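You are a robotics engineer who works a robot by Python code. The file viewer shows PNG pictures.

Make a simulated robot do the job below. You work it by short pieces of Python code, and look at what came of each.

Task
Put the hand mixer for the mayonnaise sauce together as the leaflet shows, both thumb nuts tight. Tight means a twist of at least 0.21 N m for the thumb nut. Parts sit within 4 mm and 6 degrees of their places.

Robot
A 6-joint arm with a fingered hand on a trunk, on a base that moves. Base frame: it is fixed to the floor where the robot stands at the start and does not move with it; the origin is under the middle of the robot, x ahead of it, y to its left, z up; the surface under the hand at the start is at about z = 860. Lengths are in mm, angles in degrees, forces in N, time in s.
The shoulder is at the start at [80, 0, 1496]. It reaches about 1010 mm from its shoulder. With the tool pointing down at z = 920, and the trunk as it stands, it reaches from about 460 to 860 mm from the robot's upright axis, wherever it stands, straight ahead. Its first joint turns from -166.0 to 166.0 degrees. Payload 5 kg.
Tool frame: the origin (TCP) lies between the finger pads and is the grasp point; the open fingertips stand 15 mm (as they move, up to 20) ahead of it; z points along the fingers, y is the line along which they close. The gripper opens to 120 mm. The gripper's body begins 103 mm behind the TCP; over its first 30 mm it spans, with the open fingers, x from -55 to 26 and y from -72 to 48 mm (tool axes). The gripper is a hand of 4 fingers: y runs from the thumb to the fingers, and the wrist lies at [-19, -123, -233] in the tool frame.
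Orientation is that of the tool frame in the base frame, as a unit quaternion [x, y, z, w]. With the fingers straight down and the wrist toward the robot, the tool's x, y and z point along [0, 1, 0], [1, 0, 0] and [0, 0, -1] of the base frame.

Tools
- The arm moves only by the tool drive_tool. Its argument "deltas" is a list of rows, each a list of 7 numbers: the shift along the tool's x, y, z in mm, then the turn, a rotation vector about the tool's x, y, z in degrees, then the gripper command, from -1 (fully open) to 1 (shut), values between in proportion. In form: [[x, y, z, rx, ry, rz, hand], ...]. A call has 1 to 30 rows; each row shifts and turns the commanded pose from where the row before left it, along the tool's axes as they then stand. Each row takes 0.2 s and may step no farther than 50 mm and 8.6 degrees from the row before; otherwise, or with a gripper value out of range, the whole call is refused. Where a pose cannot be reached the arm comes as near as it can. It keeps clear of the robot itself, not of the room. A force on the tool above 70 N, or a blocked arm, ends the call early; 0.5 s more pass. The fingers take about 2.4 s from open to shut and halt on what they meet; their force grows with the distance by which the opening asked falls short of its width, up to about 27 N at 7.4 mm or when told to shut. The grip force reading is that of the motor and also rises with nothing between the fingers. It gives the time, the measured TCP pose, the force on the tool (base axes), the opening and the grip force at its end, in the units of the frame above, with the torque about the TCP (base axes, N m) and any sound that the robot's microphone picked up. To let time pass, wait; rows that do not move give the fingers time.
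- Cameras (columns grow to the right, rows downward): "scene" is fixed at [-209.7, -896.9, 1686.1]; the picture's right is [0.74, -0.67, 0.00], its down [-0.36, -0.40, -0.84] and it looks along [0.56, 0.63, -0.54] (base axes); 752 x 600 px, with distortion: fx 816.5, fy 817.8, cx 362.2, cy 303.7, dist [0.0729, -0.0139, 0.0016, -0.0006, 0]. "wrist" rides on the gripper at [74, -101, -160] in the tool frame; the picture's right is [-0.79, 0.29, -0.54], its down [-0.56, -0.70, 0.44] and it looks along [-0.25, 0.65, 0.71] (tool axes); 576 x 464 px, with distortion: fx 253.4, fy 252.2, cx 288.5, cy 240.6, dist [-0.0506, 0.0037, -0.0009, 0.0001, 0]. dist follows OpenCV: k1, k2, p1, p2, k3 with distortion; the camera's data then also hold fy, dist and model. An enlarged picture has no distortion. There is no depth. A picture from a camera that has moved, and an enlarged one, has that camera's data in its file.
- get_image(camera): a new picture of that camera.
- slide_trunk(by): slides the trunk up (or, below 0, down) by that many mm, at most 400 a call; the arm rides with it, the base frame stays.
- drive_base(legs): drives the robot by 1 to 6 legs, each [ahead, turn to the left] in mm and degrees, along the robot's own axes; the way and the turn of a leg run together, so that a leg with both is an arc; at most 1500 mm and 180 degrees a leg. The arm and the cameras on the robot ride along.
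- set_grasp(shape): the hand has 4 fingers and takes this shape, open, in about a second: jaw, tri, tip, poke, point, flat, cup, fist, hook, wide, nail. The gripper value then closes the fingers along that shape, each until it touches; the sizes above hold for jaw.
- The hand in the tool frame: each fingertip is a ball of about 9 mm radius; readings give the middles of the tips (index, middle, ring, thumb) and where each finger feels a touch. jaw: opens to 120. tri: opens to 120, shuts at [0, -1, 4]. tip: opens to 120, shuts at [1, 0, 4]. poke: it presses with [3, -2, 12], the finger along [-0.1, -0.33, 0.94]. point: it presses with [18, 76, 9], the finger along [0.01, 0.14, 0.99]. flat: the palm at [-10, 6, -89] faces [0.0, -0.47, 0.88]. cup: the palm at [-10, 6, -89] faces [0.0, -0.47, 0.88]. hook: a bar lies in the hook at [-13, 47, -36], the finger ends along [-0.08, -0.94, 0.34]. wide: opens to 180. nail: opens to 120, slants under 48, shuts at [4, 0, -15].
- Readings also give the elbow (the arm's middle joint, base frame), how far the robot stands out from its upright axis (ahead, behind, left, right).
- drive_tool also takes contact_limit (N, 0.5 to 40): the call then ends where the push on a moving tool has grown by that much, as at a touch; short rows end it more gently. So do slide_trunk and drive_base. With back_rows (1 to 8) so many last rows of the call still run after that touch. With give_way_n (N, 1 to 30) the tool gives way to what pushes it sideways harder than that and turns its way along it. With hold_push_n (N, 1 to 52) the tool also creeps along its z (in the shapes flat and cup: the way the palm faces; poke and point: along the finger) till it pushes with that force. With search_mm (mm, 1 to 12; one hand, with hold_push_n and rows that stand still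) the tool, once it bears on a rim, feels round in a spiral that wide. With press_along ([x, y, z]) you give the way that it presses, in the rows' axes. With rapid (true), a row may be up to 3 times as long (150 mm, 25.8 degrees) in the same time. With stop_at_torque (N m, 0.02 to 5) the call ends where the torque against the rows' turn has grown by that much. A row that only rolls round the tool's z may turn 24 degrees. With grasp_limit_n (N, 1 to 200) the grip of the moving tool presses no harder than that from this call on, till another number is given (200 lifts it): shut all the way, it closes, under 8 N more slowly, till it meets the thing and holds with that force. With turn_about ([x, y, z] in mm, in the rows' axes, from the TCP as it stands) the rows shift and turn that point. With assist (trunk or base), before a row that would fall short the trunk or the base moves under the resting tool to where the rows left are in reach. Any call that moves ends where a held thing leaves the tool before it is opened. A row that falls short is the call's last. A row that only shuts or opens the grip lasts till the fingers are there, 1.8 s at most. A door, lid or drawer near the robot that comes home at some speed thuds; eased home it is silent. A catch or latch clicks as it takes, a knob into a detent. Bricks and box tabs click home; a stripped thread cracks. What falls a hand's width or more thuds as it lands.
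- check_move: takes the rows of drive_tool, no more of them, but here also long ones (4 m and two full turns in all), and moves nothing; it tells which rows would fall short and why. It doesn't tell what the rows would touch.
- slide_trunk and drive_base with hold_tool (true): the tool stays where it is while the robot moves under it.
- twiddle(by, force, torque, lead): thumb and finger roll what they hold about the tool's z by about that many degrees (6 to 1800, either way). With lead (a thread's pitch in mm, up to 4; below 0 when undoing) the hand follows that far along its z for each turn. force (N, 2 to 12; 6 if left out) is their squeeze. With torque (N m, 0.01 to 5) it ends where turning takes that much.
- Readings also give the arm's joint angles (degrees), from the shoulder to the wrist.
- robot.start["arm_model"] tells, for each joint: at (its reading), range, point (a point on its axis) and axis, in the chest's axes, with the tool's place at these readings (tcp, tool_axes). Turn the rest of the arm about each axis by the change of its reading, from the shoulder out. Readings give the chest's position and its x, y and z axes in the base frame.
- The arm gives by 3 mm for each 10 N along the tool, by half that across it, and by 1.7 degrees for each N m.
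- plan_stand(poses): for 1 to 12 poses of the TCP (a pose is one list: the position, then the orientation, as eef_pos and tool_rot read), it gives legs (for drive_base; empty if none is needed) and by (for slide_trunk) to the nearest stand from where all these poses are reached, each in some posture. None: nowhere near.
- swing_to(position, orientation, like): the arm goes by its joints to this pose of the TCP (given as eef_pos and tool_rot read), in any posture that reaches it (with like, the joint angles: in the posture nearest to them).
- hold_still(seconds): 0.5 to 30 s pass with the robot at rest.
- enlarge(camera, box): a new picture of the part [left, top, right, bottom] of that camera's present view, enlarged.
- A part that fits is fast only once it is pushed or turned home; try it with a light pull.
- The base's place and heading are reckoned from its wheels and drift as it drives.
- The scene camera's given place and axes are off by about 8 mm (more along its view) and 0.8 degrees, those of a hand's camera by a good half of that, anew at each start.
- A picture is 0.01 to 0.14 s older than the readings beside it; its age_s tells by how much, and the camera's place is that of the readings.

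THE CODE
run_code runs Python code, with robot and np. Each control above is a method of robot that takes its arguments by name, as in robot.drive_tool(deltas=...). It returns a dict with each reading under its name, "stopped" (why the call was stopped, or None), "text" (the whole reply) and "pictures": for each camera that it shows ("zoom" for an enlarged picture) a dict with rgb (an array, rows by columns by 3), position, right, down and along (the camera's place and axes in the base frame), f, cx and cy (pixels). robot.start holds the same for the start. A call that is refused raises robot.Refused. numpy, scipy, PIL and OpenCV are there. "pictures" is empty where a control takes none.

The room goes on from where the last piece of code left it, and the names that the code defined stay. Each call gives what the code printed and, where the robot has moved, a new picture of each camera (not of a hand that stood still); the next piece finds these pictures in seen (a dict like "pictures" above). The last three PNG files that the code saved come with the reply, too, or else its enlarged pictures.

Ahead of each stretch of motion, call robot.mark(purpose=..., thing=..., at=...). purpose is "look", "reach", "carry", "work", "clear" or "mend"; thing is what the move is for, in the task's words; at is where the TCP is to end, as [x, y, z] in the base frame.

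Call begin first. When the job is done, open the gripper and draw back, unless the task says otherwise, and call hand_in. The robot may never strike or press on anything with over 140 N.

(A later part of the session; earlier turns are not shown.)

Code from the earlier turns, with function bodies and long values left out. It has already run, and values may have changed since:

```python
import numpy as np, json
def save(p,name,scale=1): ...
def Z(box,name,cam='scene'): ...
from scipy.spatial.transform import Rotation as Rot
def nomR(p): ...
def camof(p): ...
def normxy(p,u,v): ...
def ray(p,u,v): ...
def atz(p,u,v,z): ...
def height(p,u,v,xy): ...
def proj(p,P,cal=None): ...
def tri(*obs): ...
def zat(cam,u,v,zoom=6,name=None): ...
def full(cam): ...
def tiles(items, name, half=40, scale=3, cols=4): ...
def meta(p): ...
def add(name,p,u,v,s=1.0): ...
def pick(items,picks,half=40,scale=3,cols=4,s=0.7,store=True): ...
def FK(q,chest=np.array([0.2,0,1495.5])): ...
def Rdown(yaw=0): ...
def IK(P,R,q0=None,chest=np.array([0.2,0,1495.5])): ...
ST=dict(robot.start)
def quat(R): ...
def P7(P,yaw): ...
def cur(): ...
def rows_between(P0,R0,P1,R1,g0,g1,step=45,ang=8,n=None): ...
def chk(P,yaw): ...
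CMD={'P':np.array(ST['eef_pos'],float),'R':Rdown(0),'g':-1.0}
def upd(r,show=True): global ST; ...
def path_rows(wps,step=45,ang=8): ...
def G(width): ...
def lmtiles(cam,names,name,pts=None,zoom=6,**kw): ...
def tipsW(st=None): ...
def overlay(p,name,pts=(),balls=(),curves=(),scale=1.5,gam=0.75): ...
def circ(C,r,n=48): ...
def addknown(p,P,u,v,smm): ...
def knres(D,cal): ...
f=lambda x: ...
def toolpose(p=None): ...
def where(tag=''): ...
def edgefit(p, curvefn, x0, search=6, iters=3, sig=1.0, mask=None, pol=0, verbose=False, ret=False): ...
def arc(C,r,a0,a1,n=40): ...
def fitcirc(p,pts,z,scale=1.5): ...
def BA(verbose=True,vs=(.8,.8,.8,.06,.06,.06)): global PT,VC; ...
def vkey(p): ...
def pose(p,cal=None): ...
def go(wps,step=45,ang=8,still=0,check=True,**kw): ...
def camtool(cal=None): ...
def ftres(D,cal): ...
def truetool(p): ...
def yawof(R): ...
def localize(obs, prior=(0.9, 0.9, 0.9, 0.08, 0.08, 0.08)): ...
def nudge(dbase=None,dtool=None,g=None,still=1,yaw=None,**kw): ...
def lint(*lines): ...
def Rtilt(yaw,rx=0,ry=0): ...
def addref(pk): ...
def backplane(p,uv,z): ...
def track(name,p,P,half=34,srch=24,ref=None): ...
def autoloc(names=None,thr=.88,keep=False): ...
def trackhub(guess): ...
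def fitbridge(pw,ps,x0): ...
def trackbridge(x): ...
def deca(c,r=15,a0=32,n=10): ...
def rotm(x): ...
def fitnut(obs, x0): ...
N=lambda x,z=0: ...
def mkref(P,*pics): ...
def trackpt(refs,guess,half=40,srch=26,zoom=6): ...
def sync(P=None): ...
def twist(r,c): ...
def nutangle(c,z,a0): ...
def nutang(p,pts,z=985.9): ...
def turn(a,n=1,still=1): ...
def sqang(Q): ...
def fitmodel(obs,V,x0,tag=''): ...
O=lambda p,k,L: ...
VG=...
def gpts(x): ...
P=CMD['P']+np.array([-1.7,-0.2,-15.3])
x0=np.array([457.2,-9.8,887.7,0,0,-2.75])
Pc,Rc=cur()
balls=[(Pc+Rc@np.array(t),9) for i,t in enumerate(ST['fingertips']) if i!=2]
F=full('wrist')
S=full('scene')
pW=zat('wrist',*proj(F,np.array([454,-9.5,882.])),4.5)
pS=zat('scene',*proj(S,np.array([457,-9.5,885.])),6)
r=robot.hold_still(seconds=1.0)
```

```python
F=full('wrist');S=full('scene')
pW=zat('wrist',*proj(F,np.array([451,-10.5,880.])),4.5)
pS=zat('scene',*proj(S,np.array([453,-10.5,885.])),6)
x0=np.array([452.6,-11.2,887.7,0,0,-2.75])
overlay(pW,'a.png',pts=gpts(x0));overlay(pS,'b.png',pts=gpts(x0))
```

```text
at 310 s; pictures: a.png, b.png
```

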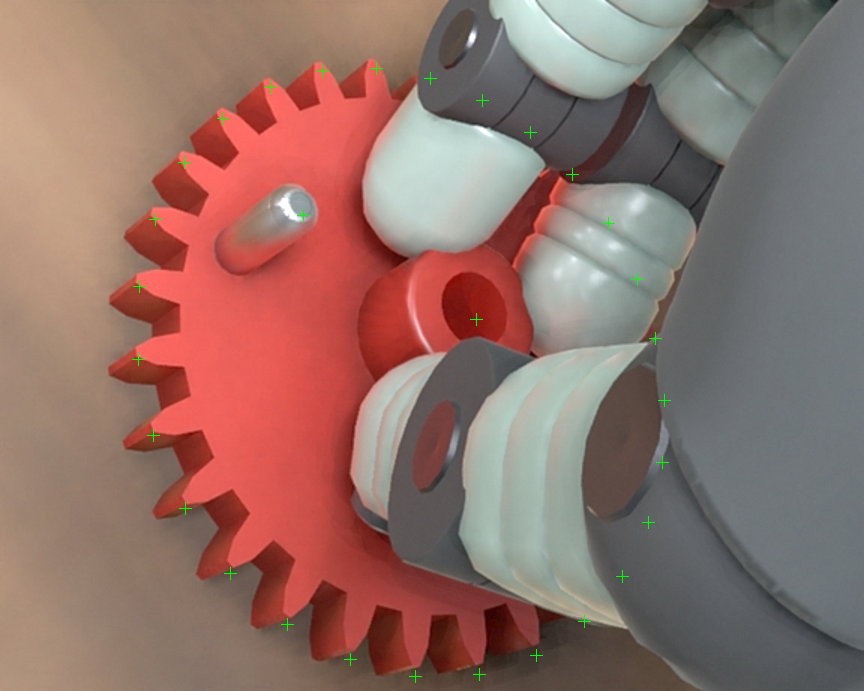

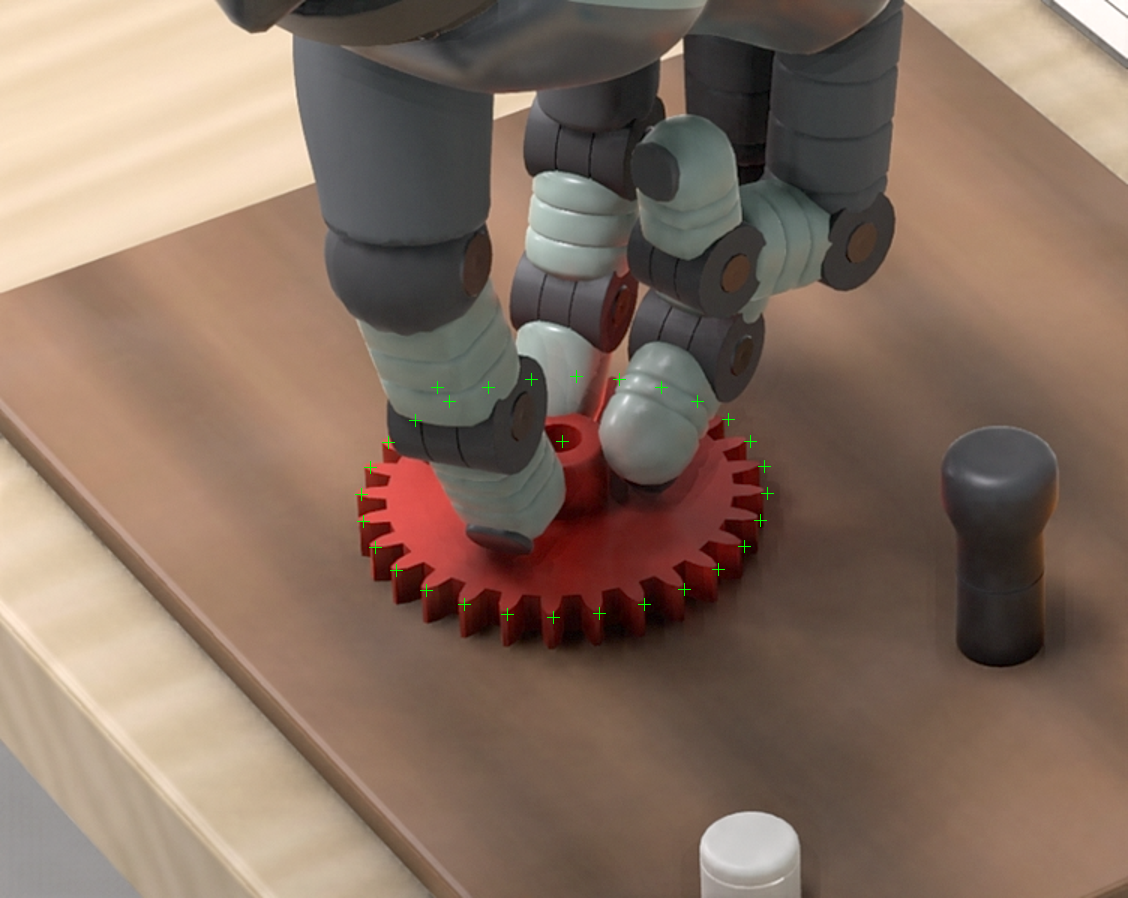

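```python
robot.mark(purpose='carry',thing='big gear',at=[458.3,-287,995])
CMD['P']=np.array([456.5,-10.3,891.0])
r=go([(CMD['P']+[0,0,18],None,1.,7)],still=0)
ok=r['grip_force']>3 and 'touch' in r['text']
print(ok)
if ok:
    r=go([(np.array([456.5,-50,975]),13,1.,30),(np.array([457.5,-150,1038]),9,1.,38),(np.array([458.3,-262,1038]),5.6,1.,38),(np.array([458.3,-287,1031.5]),5.6,1.,13)],still=2)
F=full('wrist');S=full('scene')
pW=zat('wrist',*proj(F,np.array([452,-287.4,1015.])),4)
pS=zat('scene',*proj(S,np.array([454,-287.4,1005.])),6)
x0=np.array([454.15,-287.4,1027.3,0,0,-13.5])
overlay(pW,'a.png',pts=gpts(x0));overlay(pS,'b.png',pts=gpts(x0))
```

```text
clock: 311.0 | eef_pos: [456.6, -10.4, 908.3] | contact_force: [0.1, -0.4, -0.5] | ft_torque: [-0.02, -0.03, -0.02] | gripper_width: 9.2 | grip_force: 6.4 | shape: tri | fingertips: [[10.9, 8.0, 4.9], [-10.9, 7.0, 4.2], [-32.7, -5.1, -76.5], [-0.2, -21.3, 3.6]] | touch: [[6.9, 1.7, 5.3], [-4.3, 2.2, 4.7], -, [0.3, -12.9, 4.3]] | joint angles: [13.7, -12.7, 0.0, 128.4, 17.9, -83.1, -26.8] | joints allow a turn about the tool's z of: [90.0, -60.0] | chest position: [-0.8, -0.9, 1435.0]
  yaw/tilt [ 0.41  0.08 16.35]
True
clock: 314.1 | eef_pos: [456.8, -286.5, 1034.0] | contact_force: [-0.5, 0.6, -0.6] | mean force: [-0.07, -0.42, -0.35] | ft_torque: [-0.02, -0.01, 0.05] | gripper_width: 5.0 | grip_force: 6.1 | shape: tri | fingertips: [[12.1, 7.9, 5.3], [-11.0, 3.9, 4.1], [-32.7, -5.1, -76.5], [0.3, -19.3, 2.3]] | touch: [[7.5, 2.0, 5.9], [-4.7, -0.4, 3.2], -, [0.0, -12.0, 3.9]] | joint angles: [51.1, 14.9, 0.0, 120.4, 32.1, -109.6, -38.6] | joints allow a turn about the tool's z of: [100.0, -10.0] | chest position: [-0.8, -0.6, 1435.0]
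  yaw/tilt [0.   0.16 5.35]
at 314 s; pictures: scene, wrist, a.png, b.png
```

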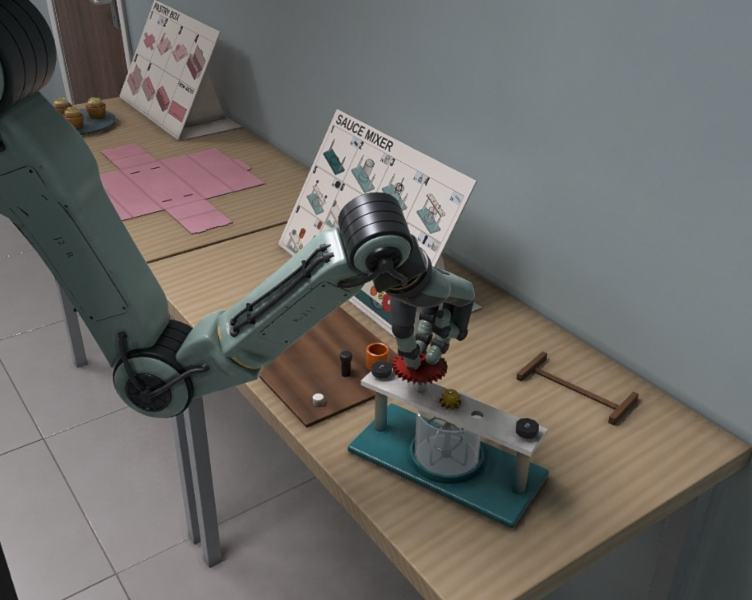

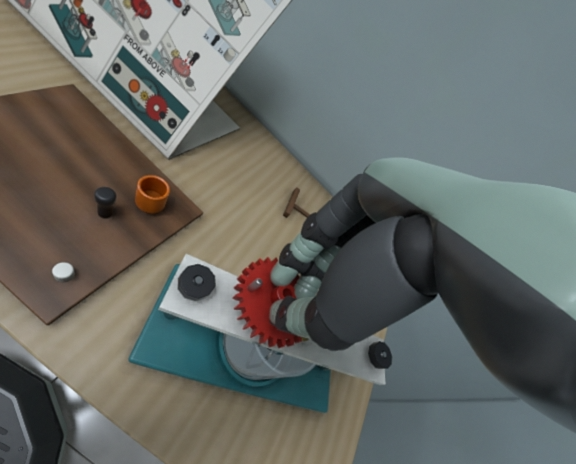

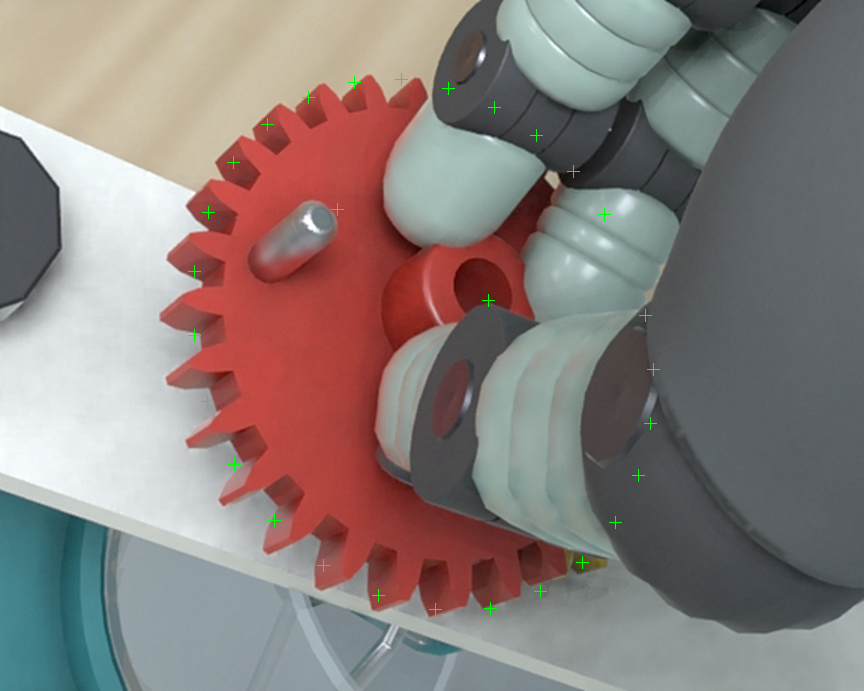

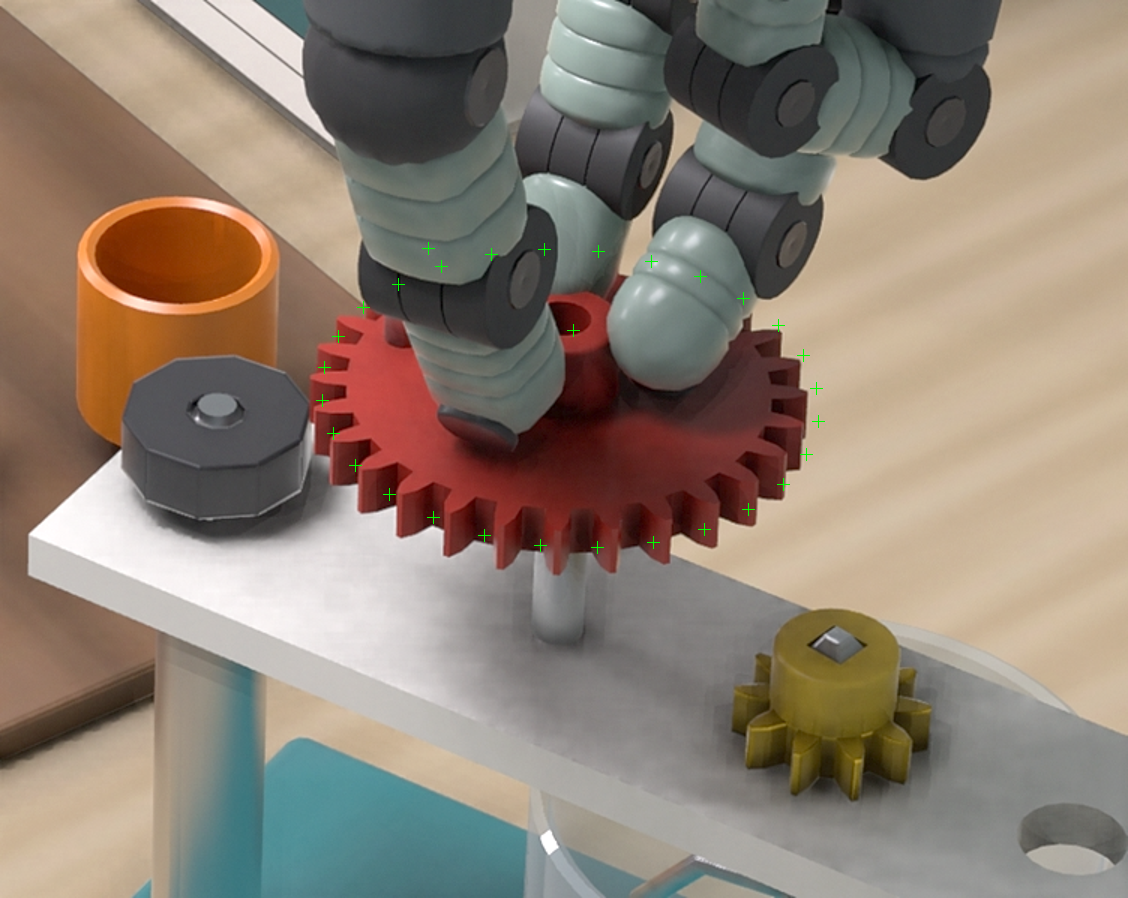

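```python
Pt,Rt=autoloc(['leafBR','stand','stud1','Ck1','Ck2','cap','stud2'])
pW=zat('wrist',*proj(F,np.array([445,-283,1017.])),5)
pS=zat('scene',*proj(S,np.array([454,-287.4,1012.])),9)
overlay(pW,'a.png',scale=2.25);overlay(pS,'b.png',scale=1.5)
```

```text
[('leafBR', 0.96), ('stand', 0.99), ('stud1', 0.97), ('cap', 0.98)]
loc [ 0.15  0.31 -0.15  0.01 -0.04 -0.04] res [-2.4 -0.7  1.1  0.6  0.2 -0.1  0.4  0.4]
TRUE [ 456.69 -287.1  1033.72] [-0.06  0.11  5.39] minus cmd [-1.61 -0.1   2.22]
at 314 s; pictures: a.png, b.png
```

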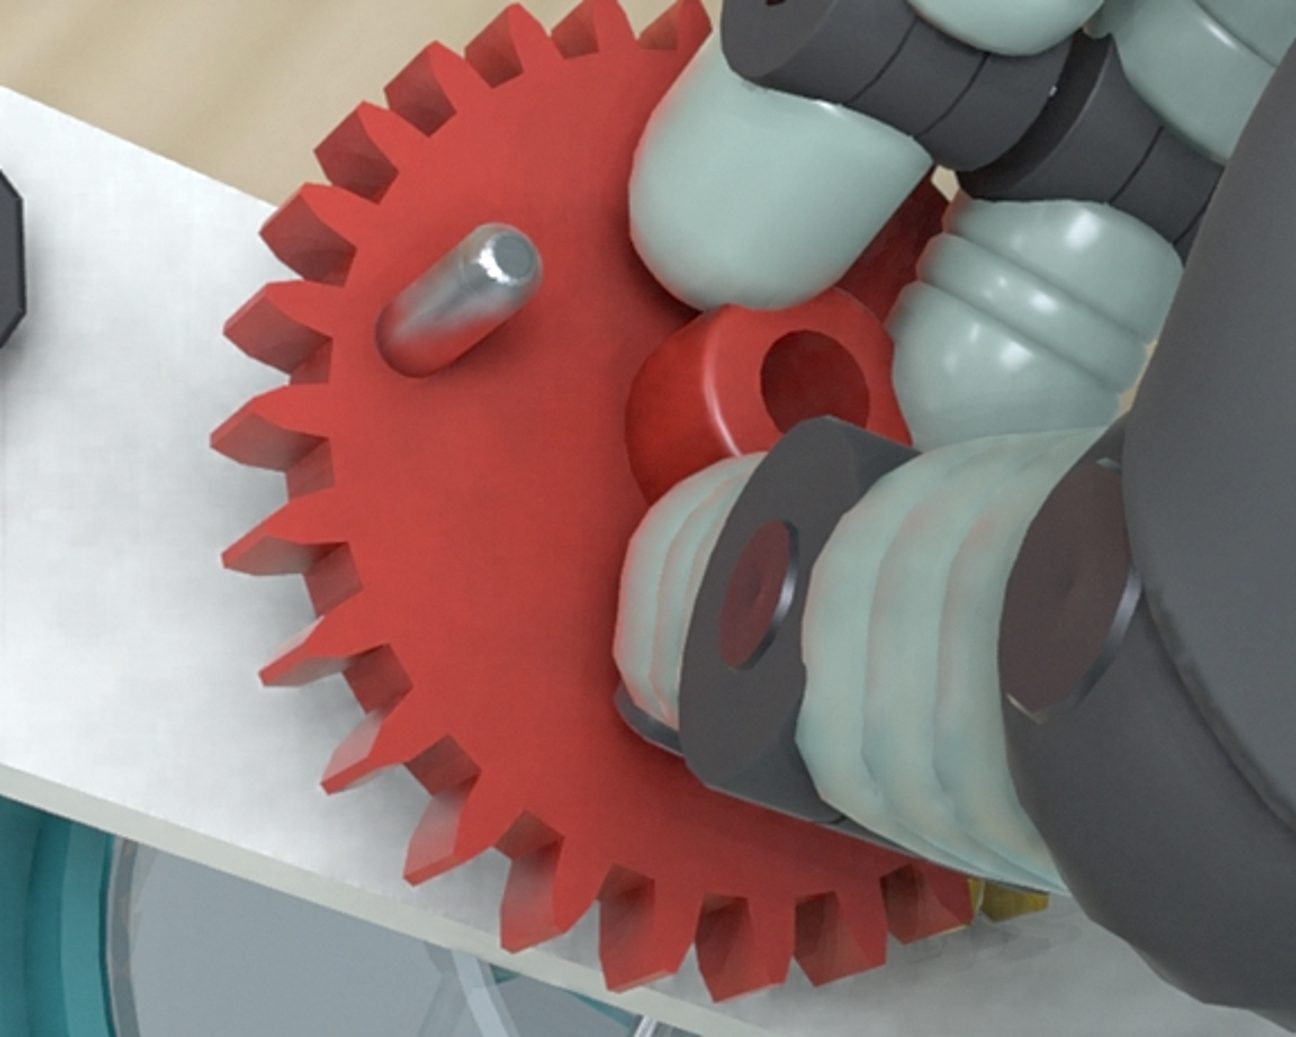

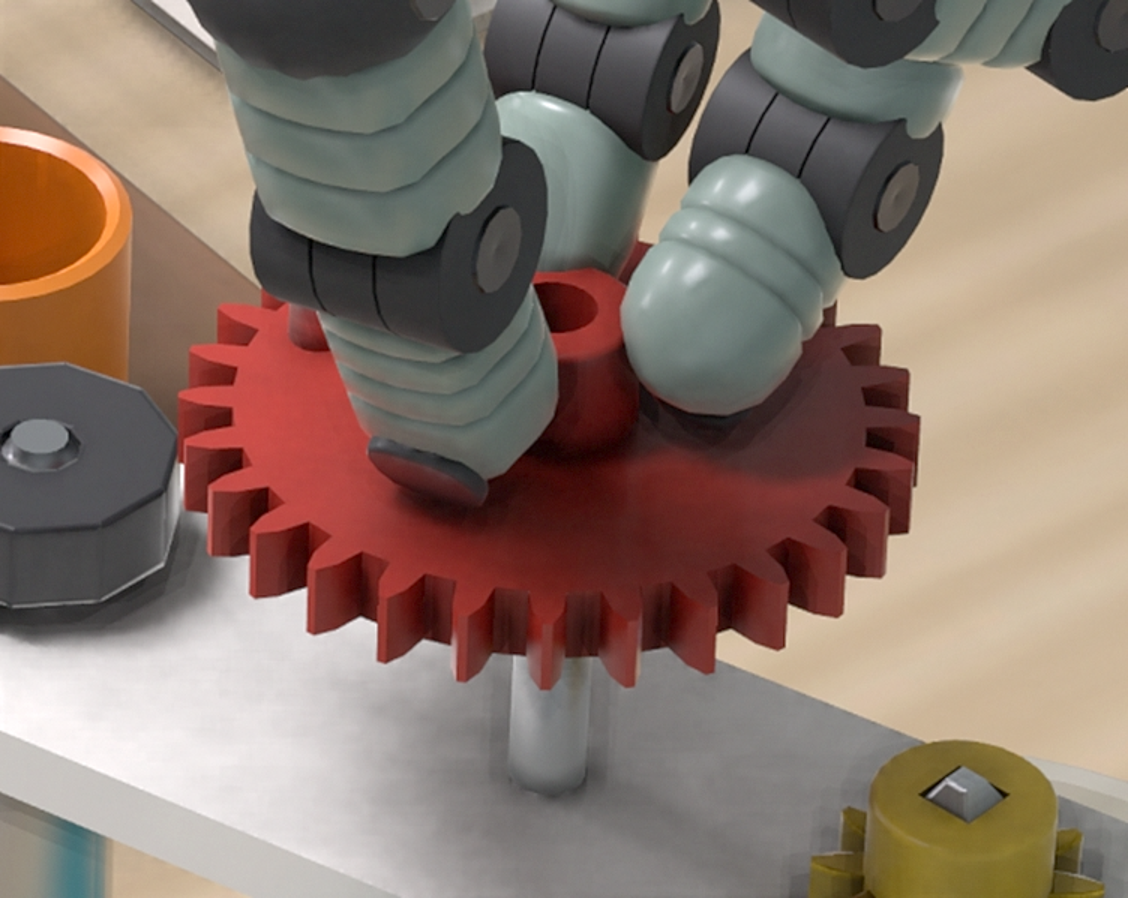

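```python
def O2(p,k,L,s): return [(p,(u+.5)/s-.5,(v+.5)/s-.5,k) for u,v in L]
obs=O2(pW,'c',[(815,386)],2.25)+O2(pW,'k',[(513,256)],2.25)
obs+=O2(pW,'t',[(518,4),(439,42),(364,103),(304,188),(268,289),(254,404)],2.25)
obs+=O2(pW,'b',[(262,232),(226,328),(212,442),(224,563),(263,680),(327,788),(409,880),(508,949),(614,989),(719,1000),(821,985)],2.25)
obs+=O(pS,'t',[(219,307),(191,349),(179,395),(186,444),(211,489),(254,531),(312,569),(382,598),(461,617),(545,624),(630,620),(711,608),(782,584),(841,552),(886,512),(911,466),(920,417),(909,370),(880,326)])
obs+=O(pS,'b',[(213,555),(255,597),(313,634),(383,662),(462,682),(545,689),(629,686),(709,673),(781,648),(839,616),(883,577)])
xg=fitmodel(obs,VG,np.array([453,-287,1030,0,0,-10.]),'both')
fitmodel([o for o in obs if o[0] is pW],VG,xg,'wrist');fitmodel([o for o in obs if o[0] is pS],VG,xg,'scene')
bot=xg[:3]+rotm(xg)@[0,0,-19.7];print('bore bottom',bot,'axle',PT['axle2'])
overlay(pW,'a.png',pts=list(gpts(xg))+list(xg[:3]+VG['b']@rotm(xg).T),scale=1.5);overlay(pS,'b.png',pts=list(gpts(xg))+[PT['axle2'],PT['axle2']*[1,1,0]+[0,0,971.25]],curves=[circ(PT['axle2']*[1,1,0]+[0,0,971.25],4)])
```

```text
both [ 453.25 -285.73 1028.86   -1.85    0.6    -7.23] rms 1.11
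wrist [ 453.32 -285.67 1029.09   -2.04    0.57   -7.17] rms 0.96
scene [ 455.53 -283.47 1026.36   -1.84    0.57   -7.13] rms 0.76
bore bottom [ 453.05 -286.37 1009.17] axle [ 454.1  -287.5  1001.03]
at 314 s; pictures: a.png, b.png
```

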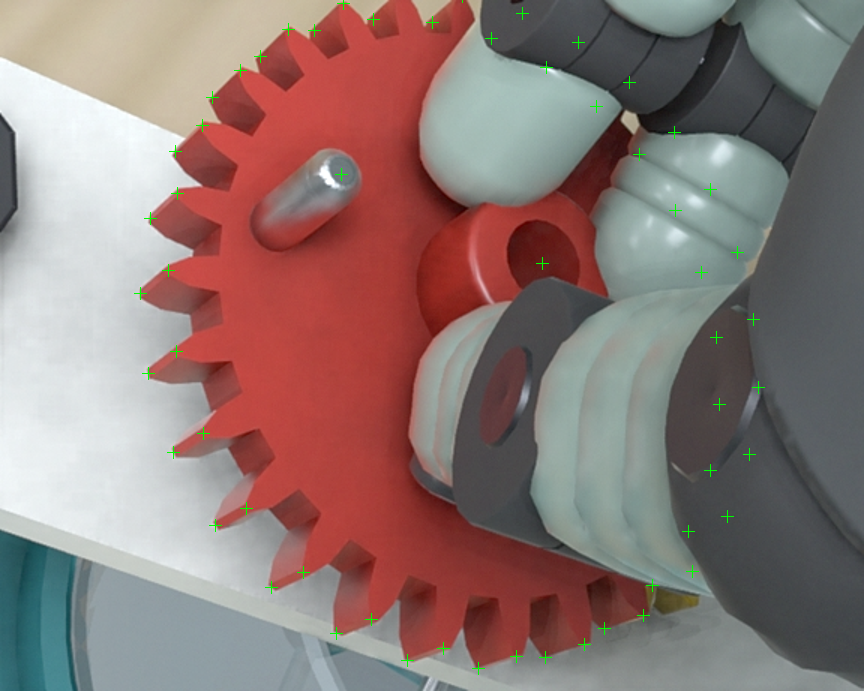

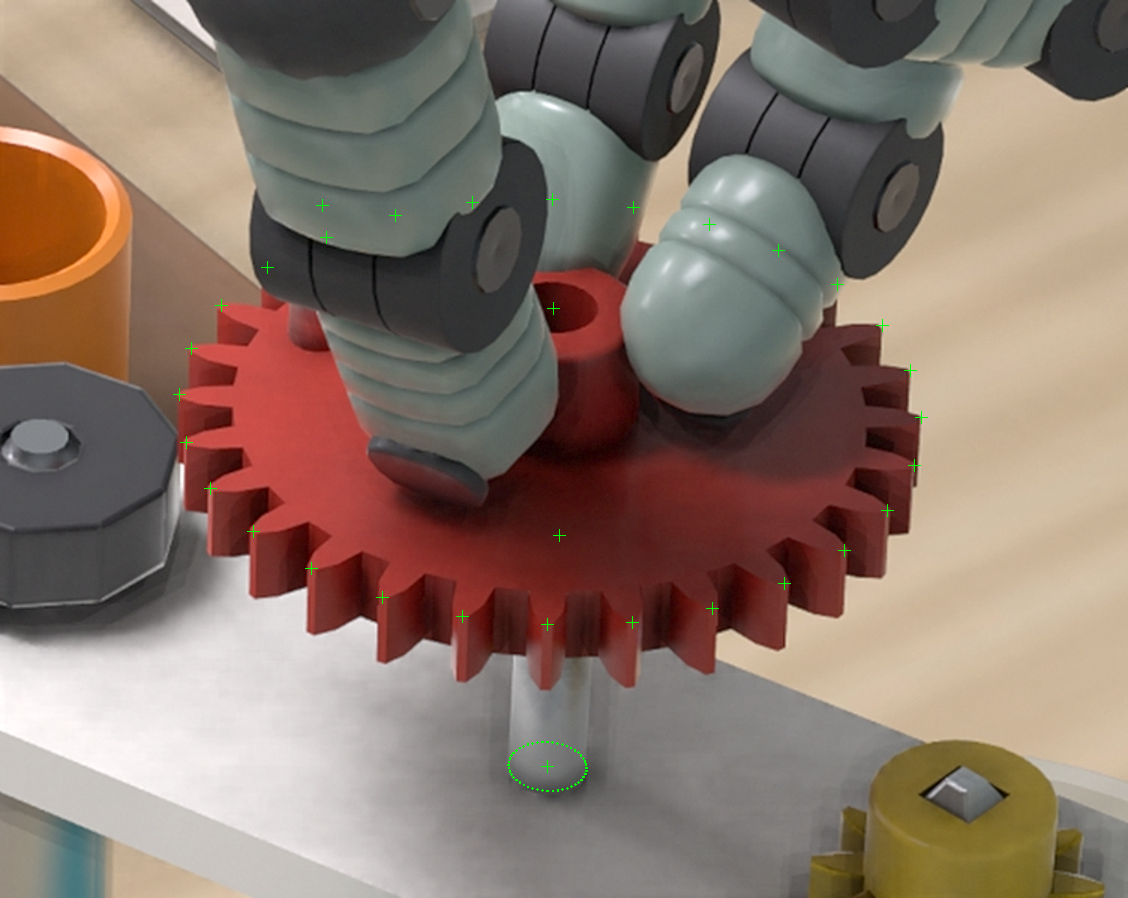

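```python
def correct(Ptrue,Rtrue,Xobj,Robj,Xgoal,Rgoal):
    dR=Rgoal@Robj.T
    Pn=Xgoal+dR@(Ptrue-Xobj)
    return CMD['P']+(Pn-Ptrue),dR@CMD['R']
Rgoal=Rot.from_euler('z',-13.57,degrees=True).as_matrix()
Pn,Rn=correct(Pt,Rt,bot,rotm(xg),np.array([454.1,-287.5,1005.0]),Rgoal)
print(Pn,yawof(Rn))
r=go([(Pn,Rn,1.,2.0)],ang=2.5,still=2,contact_limit=3)
Pt,Rt=autoloc(['leafBR','stand','stud1','Ck1','Ck2','cap','stud2'])
F=full('wrist');S=full('scene')
pW=zat('wrist',*proj(F,np.array([445,-283,1013.])),5)
pS=zat('scene',*proj(S,np.array([454,-287.4,1008.])),9)
x1=np.array([454.1,-287.5,1024.7,0,0,-13.57])
overlay(pW,'a.png',scale=2.25);overlay(pS,'b.png',scale=1.5)
```

```text
[ 458.91 -289.29 1027.33] [ 1.78 -0.79 -0.74]
clock: 315.3 | eef_pos: [457.5, -289.2, 1027.3] | contact_force: [0.0, -0.2, -1.0] | mean force: [0.41, -0.16, 0.02] | ft_torque: [0.0, -0.01, 0.04] | gripper_width: 4.9 | grip_force: 6.5 | shape: tri | fingertips: [[12.3, 6.5, 5.5], [-11.0, 3.9, 4.1], [-32.7, -5.1, -76.5], [-0.3, -19.2, 3.6]] | touch: [[7.9, 1.6, 5.1], [-5.8, 0.5, 4.5], -, [-0.9, -12.0, 4.4]] | joint angles: [51.3, 13.3, 0.0, 121.0, 30.5, -106.6, -33.7] | joints allow a turn about the tool's z of: [90.0, -20.0] | chest position: [-0.7, -1.1, 1435.0]
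  yaw/tilt [ 1.54 -0.73 -0.81]
[('leafBR', 0.97), ('stand', 1.0), ('stud1', 0.97), ('cap', 0.97)]
loc [-0.34 -0.61 -0.25 -0.08  0.02 -0.01] res [-1.3 -0.   1.9  0.5 -0.1 -0.8  0.   0.6]
TRUE [ 457.22 -289.86 1027.59] [ 1.67 -0.73 -0.97] minus cmd [-1.69 -0.57  0.26]
at 315 s; pictures: scene, wrist, a.png, b.png
```

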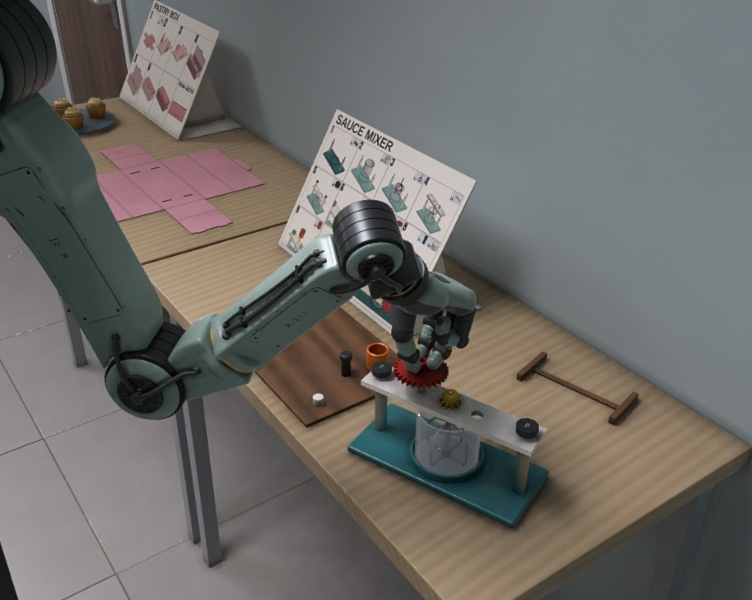

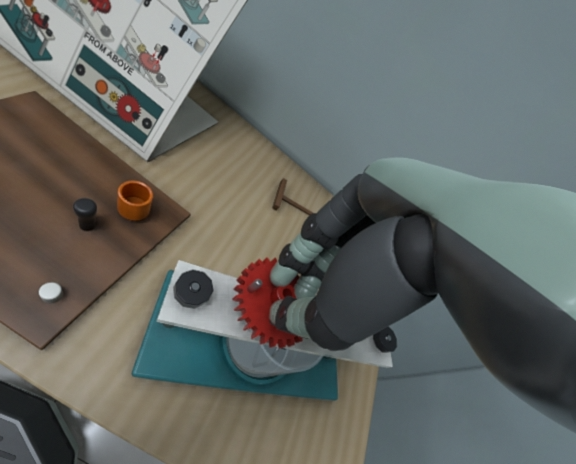

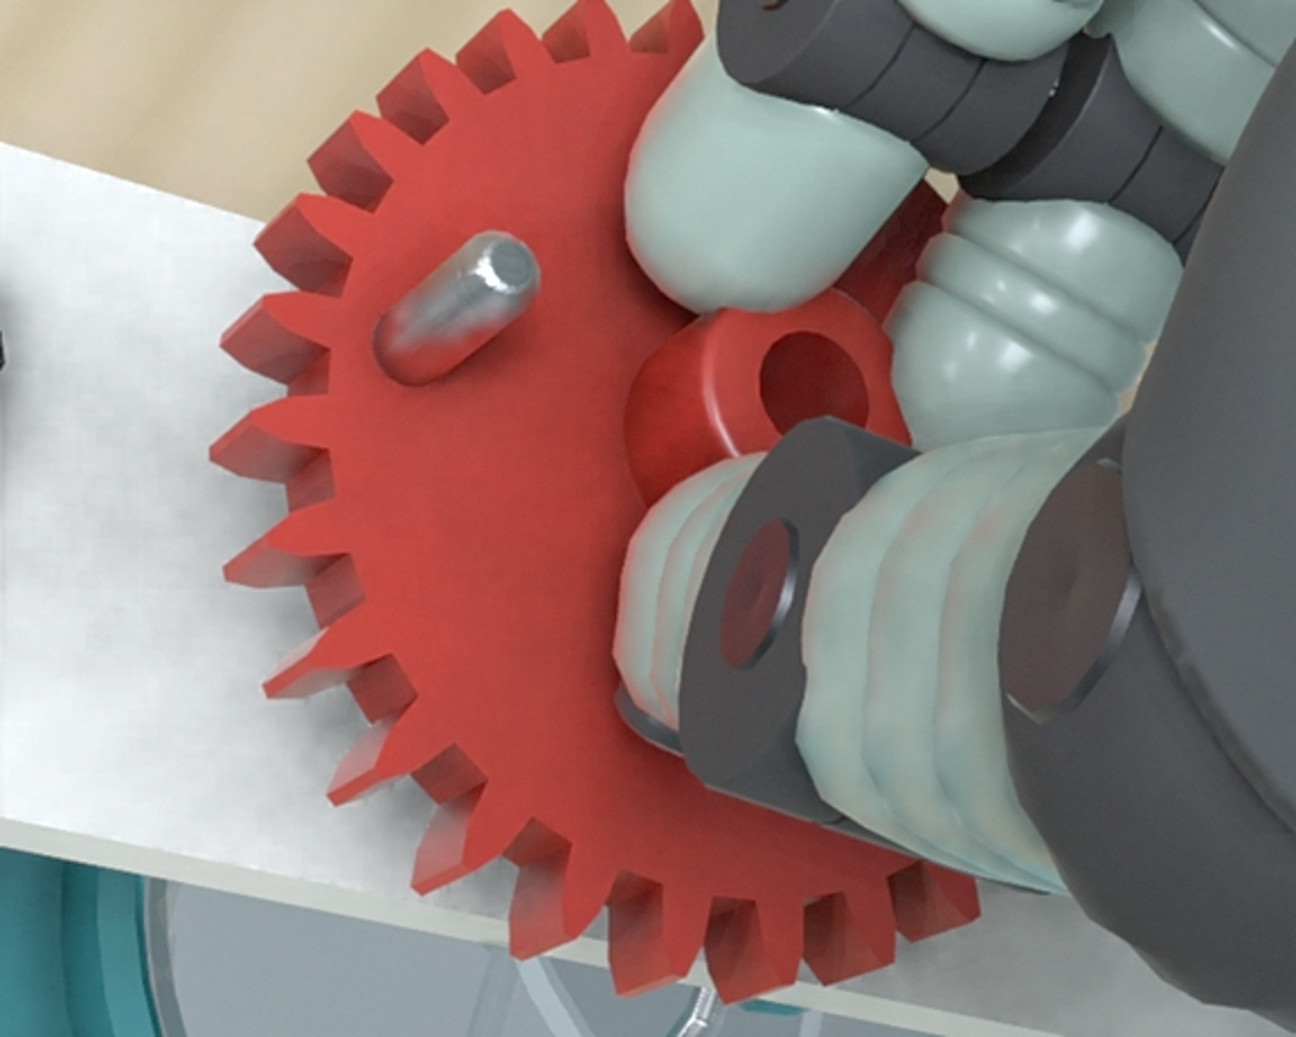

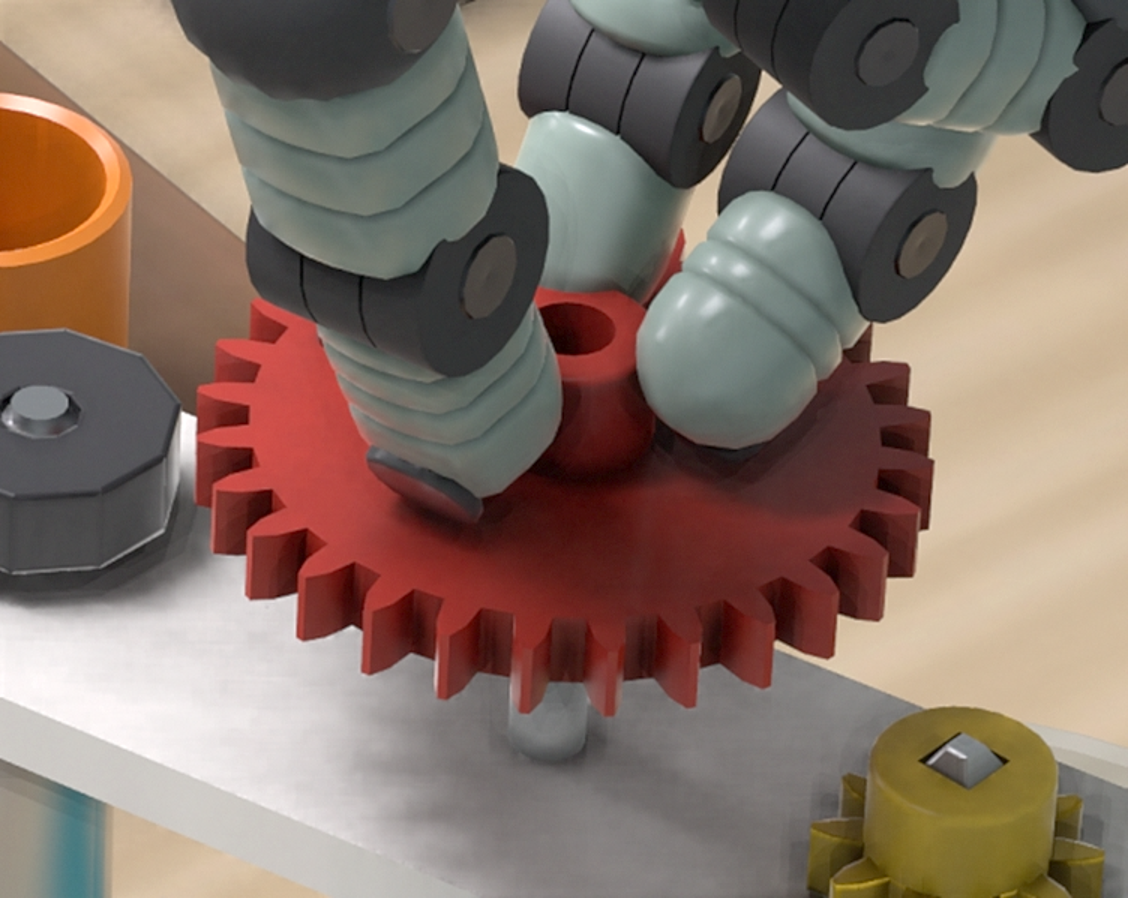

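```python
obs=O2(pW,'c',[(813,387)],2.25)+O2(pW,'k',[(511,265)],2.25)
obs+=O2(pW,'t',[(509,10),(431,50),(358,112),(300,199),(265,301),(254,417)],2.25)
obs+=O2(pW,'b',[(256,243),(222,341),(211,456),(226,576),(267,692),(332,799),(418,890),(518,957),(624,994),(729,1003),(831,985)],2.25)
obs+=O(pS,'t',[(252,301),(217,343),(199,389),(198,439),(214,487),(250,533),(302,575),(367,610),(443,635),(525,648),(611,651),(694,642),(770,623),(835,594),(885,557),(919,512),(934,463),(930,413),(909,365)])
obs+=O(pS,'b',[(217,553),(250,598),(302,640),(367,674),(443,699),(525,713),(610,715),(692,706),(768,687),(832,657),(881,619)])
xg=fitmodel(obs,VG,np.array([454,-287.5,1023,0,0,-13.]),'both')
fitmodel([o for o in obs if o[0] is pW],VG,xg,'wrist');fitmodel([o for o in obs if o[0] is pS],VG,xg,'scene')
bot=xg[:3]+rotm(xg)@[0,0,-19.7];print('bore bottom',bot,'axle',PT['axle2'])
```

```text
both [ 453.91 -287.9  1022.91   -0.37    0.39  -12.54] rms 0.98
wrist [ 454.04 -287.94 1022.86   -0.43    0.34  -12.48] rms 0.99
scene [ 454.89 -286.89 1021.78   -0.35    0.42  -12.42] rms 0.81
bore bottom [ 453.78 -288.03 1003.21] axle [ 454.1  -287.5  1001.03]
at 315 s; pictures: none, as the robot has not moved
```

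```python
Rn=Rot.from_euler('z',-1.0,degrees=True).as_matrix()@CMD['R']
r=go([(CMD['P']+[0.3,0.4,-6],Rn,1.,1.5),(CMD['P']+[0.3,0.4,-21.5],Rn,1.,2.6)],still=2,contact_limit=2.5)
Pt,Rt=autoloc(['leafBR','stand','stud1','Ck1','Ck2','cap','stud2'])
F=full('wrist');S=full('scene')
pW=zat('wrist',*proj(F,np.array([447,-287,992.])),4.5)
pS=zat('scene',*proj(S,np.array([459,-305,986.])),8)
overlay(pW,'a.png',scale=1.5);overlay(pS,'b.png',scale=1.5)
```

```text
clock: 318.1 | eef_pos: [457.4, -289.8, 1006.1] | contact_force: [-1.0, 0.1, -0.9] | mean force: [0.12, -0.12, -0.32] | ft_torque: [-0.04, 0.0, -0.02] | gripper_width: 4.6 | grip_force: 6.1 | shape: tri | fingertips: [[12.3, 6.5, 5.5], [-11.0, 3.9, 4.1], [-32.7, -5.1, -76.5], [-0.3, -19.2, 3.6]] | touch: [[7.7, 2.0, 4.4], [-6.5, 0.0, 4.5], -, [0.1, -12.3, 3.8]] | joint angles: [51.1, 11.3, 0.0, 119.5, 29.4, -103.1, -34.7] | joints allow a turn about the tool's z of: [90.0, -30.0] | chest position: [-0.8, -1.1, 1435.0]
  yaw/tilt [ 1.54 -0.73 -1.86]
[('leafBR', 0.97), ('stand', 0.99), ('stud1', 0.97), ('cap', 0.91)]
loc [ 1.15 -1.43 -0.86  0.03  0.01  0.02] res [-0.8 -0.9  0.9  0.6  0.1 -0.3  0.1  0.5]
TRUE [ 457.89 -289.68 1006.32] [ 1.64 -0.75 -1.96] minus cmd [-1.32 -0.79  0.49]
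at 318 s; pictures: scene, wrist, a.png, b.png
```

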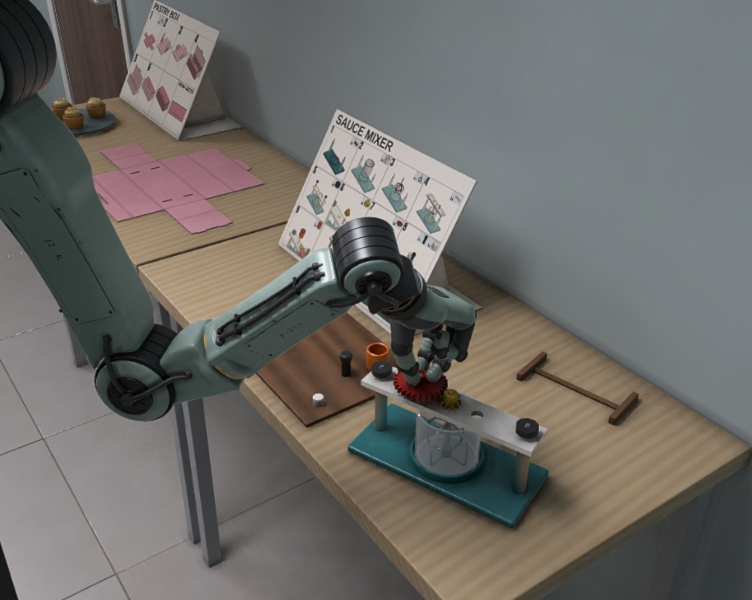

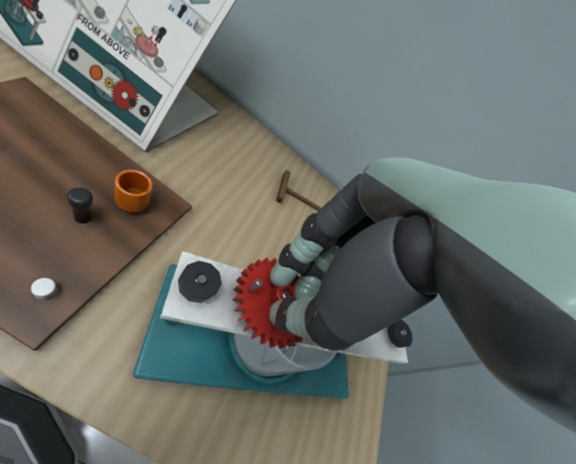

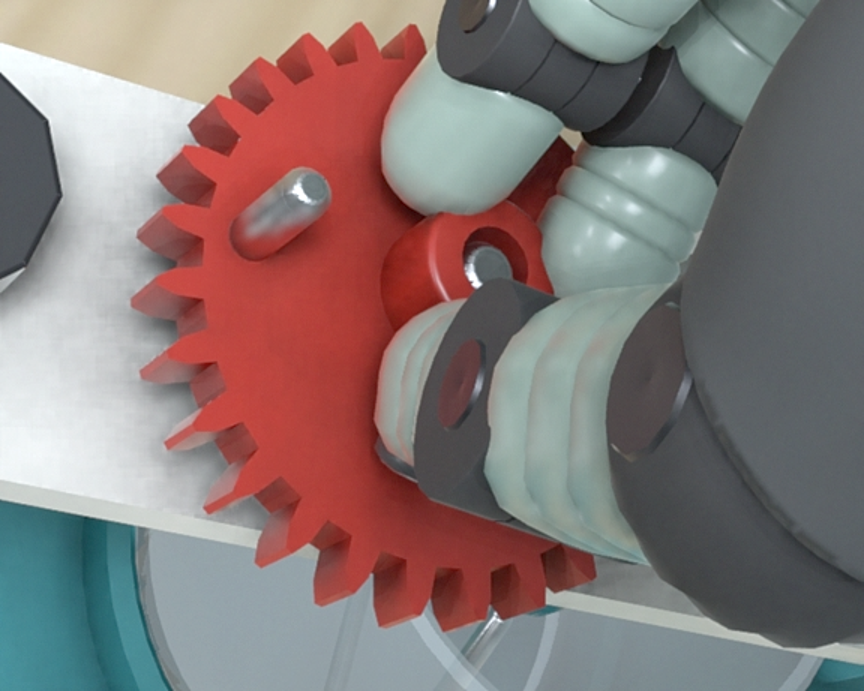

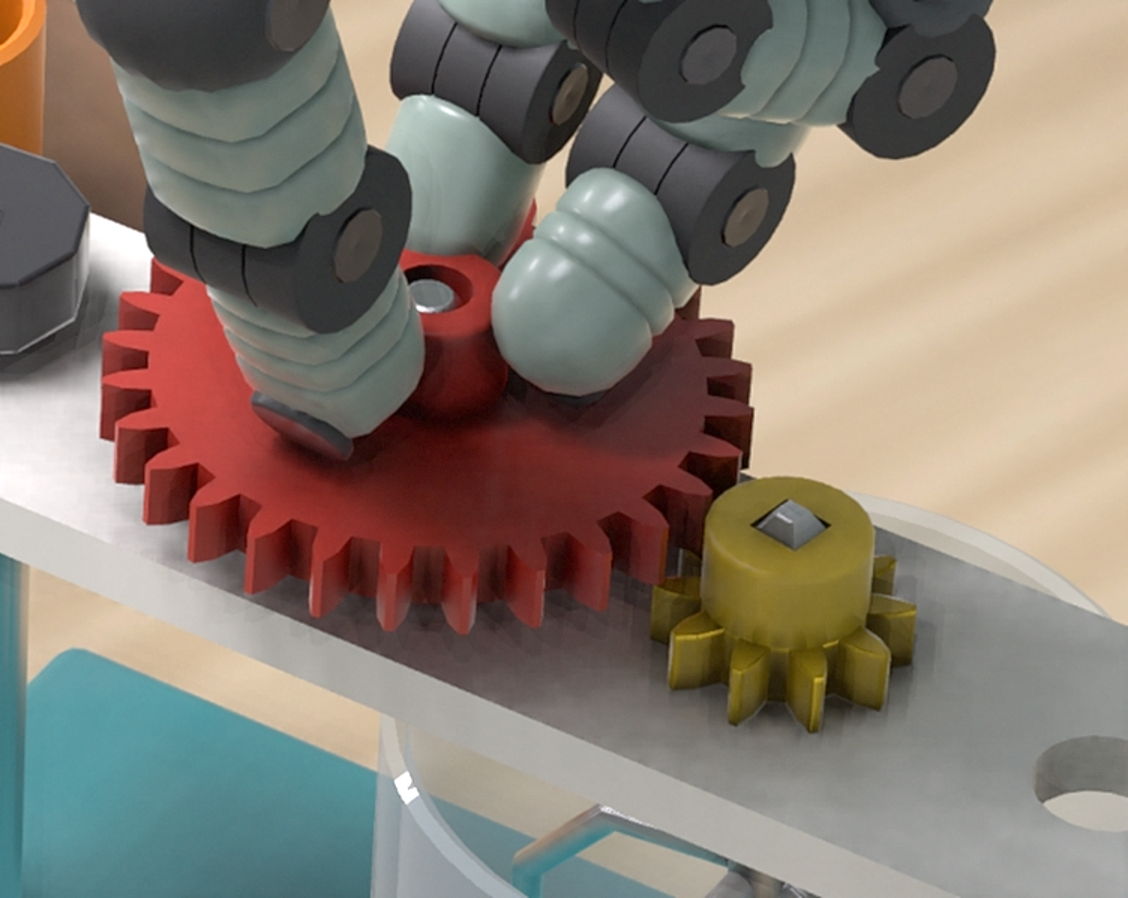

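```python
obs=O(pW,'k',[(312,187)])+O(pW,'b',[(158,175),(138,235),(132,303),(141,376),(167,446),(208,511),(261,565),(320,604),(386,627),(450,631),(507,619)])
obs+=O(pS,'t',[(153,258),(121,296),(104,336),(102,381),(118,424),(148,465),(194,503),(251,534),(318,555),(390,568),(467,569),(539,562),(607,546),(665,521),(734,324),(751,366),(753,410)])
obs+=O(pS,'b',[(119,483),(149,523),(194,562),(251,594),(318,617),(390,629),(466,631),(538,625),(605,608)])
xg=fitmodel(obs,VG,np.array([454,-287.5,1002,0,0,-13.]),'both')
print('phase',xg[5]%12.857, 'want 12.14')
if abs(xg[5]+13.57)<1.0:
    r=go([(CMD['P']+[0,0,-12.0],None,1.,1.5)],still=2,contact_limit=2.5)
    F=full('wrist');S=full('scene')
    pW=zat('wrist',*proj(F,np.array([447,-287,982.])),4.5)
    pS=zat('scene',*proj(S,np.array([459,-305,980.])),8)
    overlay(pW,'a.png',scale=1.5);overlay(pS,'b.png',scale=1.5)
```

```text
both [ 454.83 -287.59 1001.39   -0.7     1.33  -12.89] rms 1.2
phase 12.824358010655299 want 12.14
clock: 320.5 | eef_pos: [457.9, -289.3, 994.5] | contact_force: [0.7, -0.8, 0.5] | ft_torque: [0.01, -0.02, -0.04] | gripper_width: 4.6 | grip_force: 6.7 | shape: tri | fingertips: [[12.3, 6.5, 5.5], [-11.0, 3.9, 4.1], [-32.7, -5.1, -76.5], [1.2, -20.0, 3.9]] | touch: [[8.9, 1.7, 5.3], [-5.5, 0.0, 3.6], -, [0.0, -13.3, 4.2]] | joint angles: [51.1, 10.4, 0.0, 118.6, 29.2, -101.5, -35.6] | joints allow a turn about the tool's z of: [100.0, -30.0] | chest position: [-0.8, -1.0, 1434.9] | stopped in row 9: the force on the tool changed by as much as was asked; the commanded pose now lies on the row's line, as far along as the tool got
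  yaw/tilt [ 1.54 -0.73 -1.86]
at 321 s; pictures: scene, wrist, a.png, b.png
```

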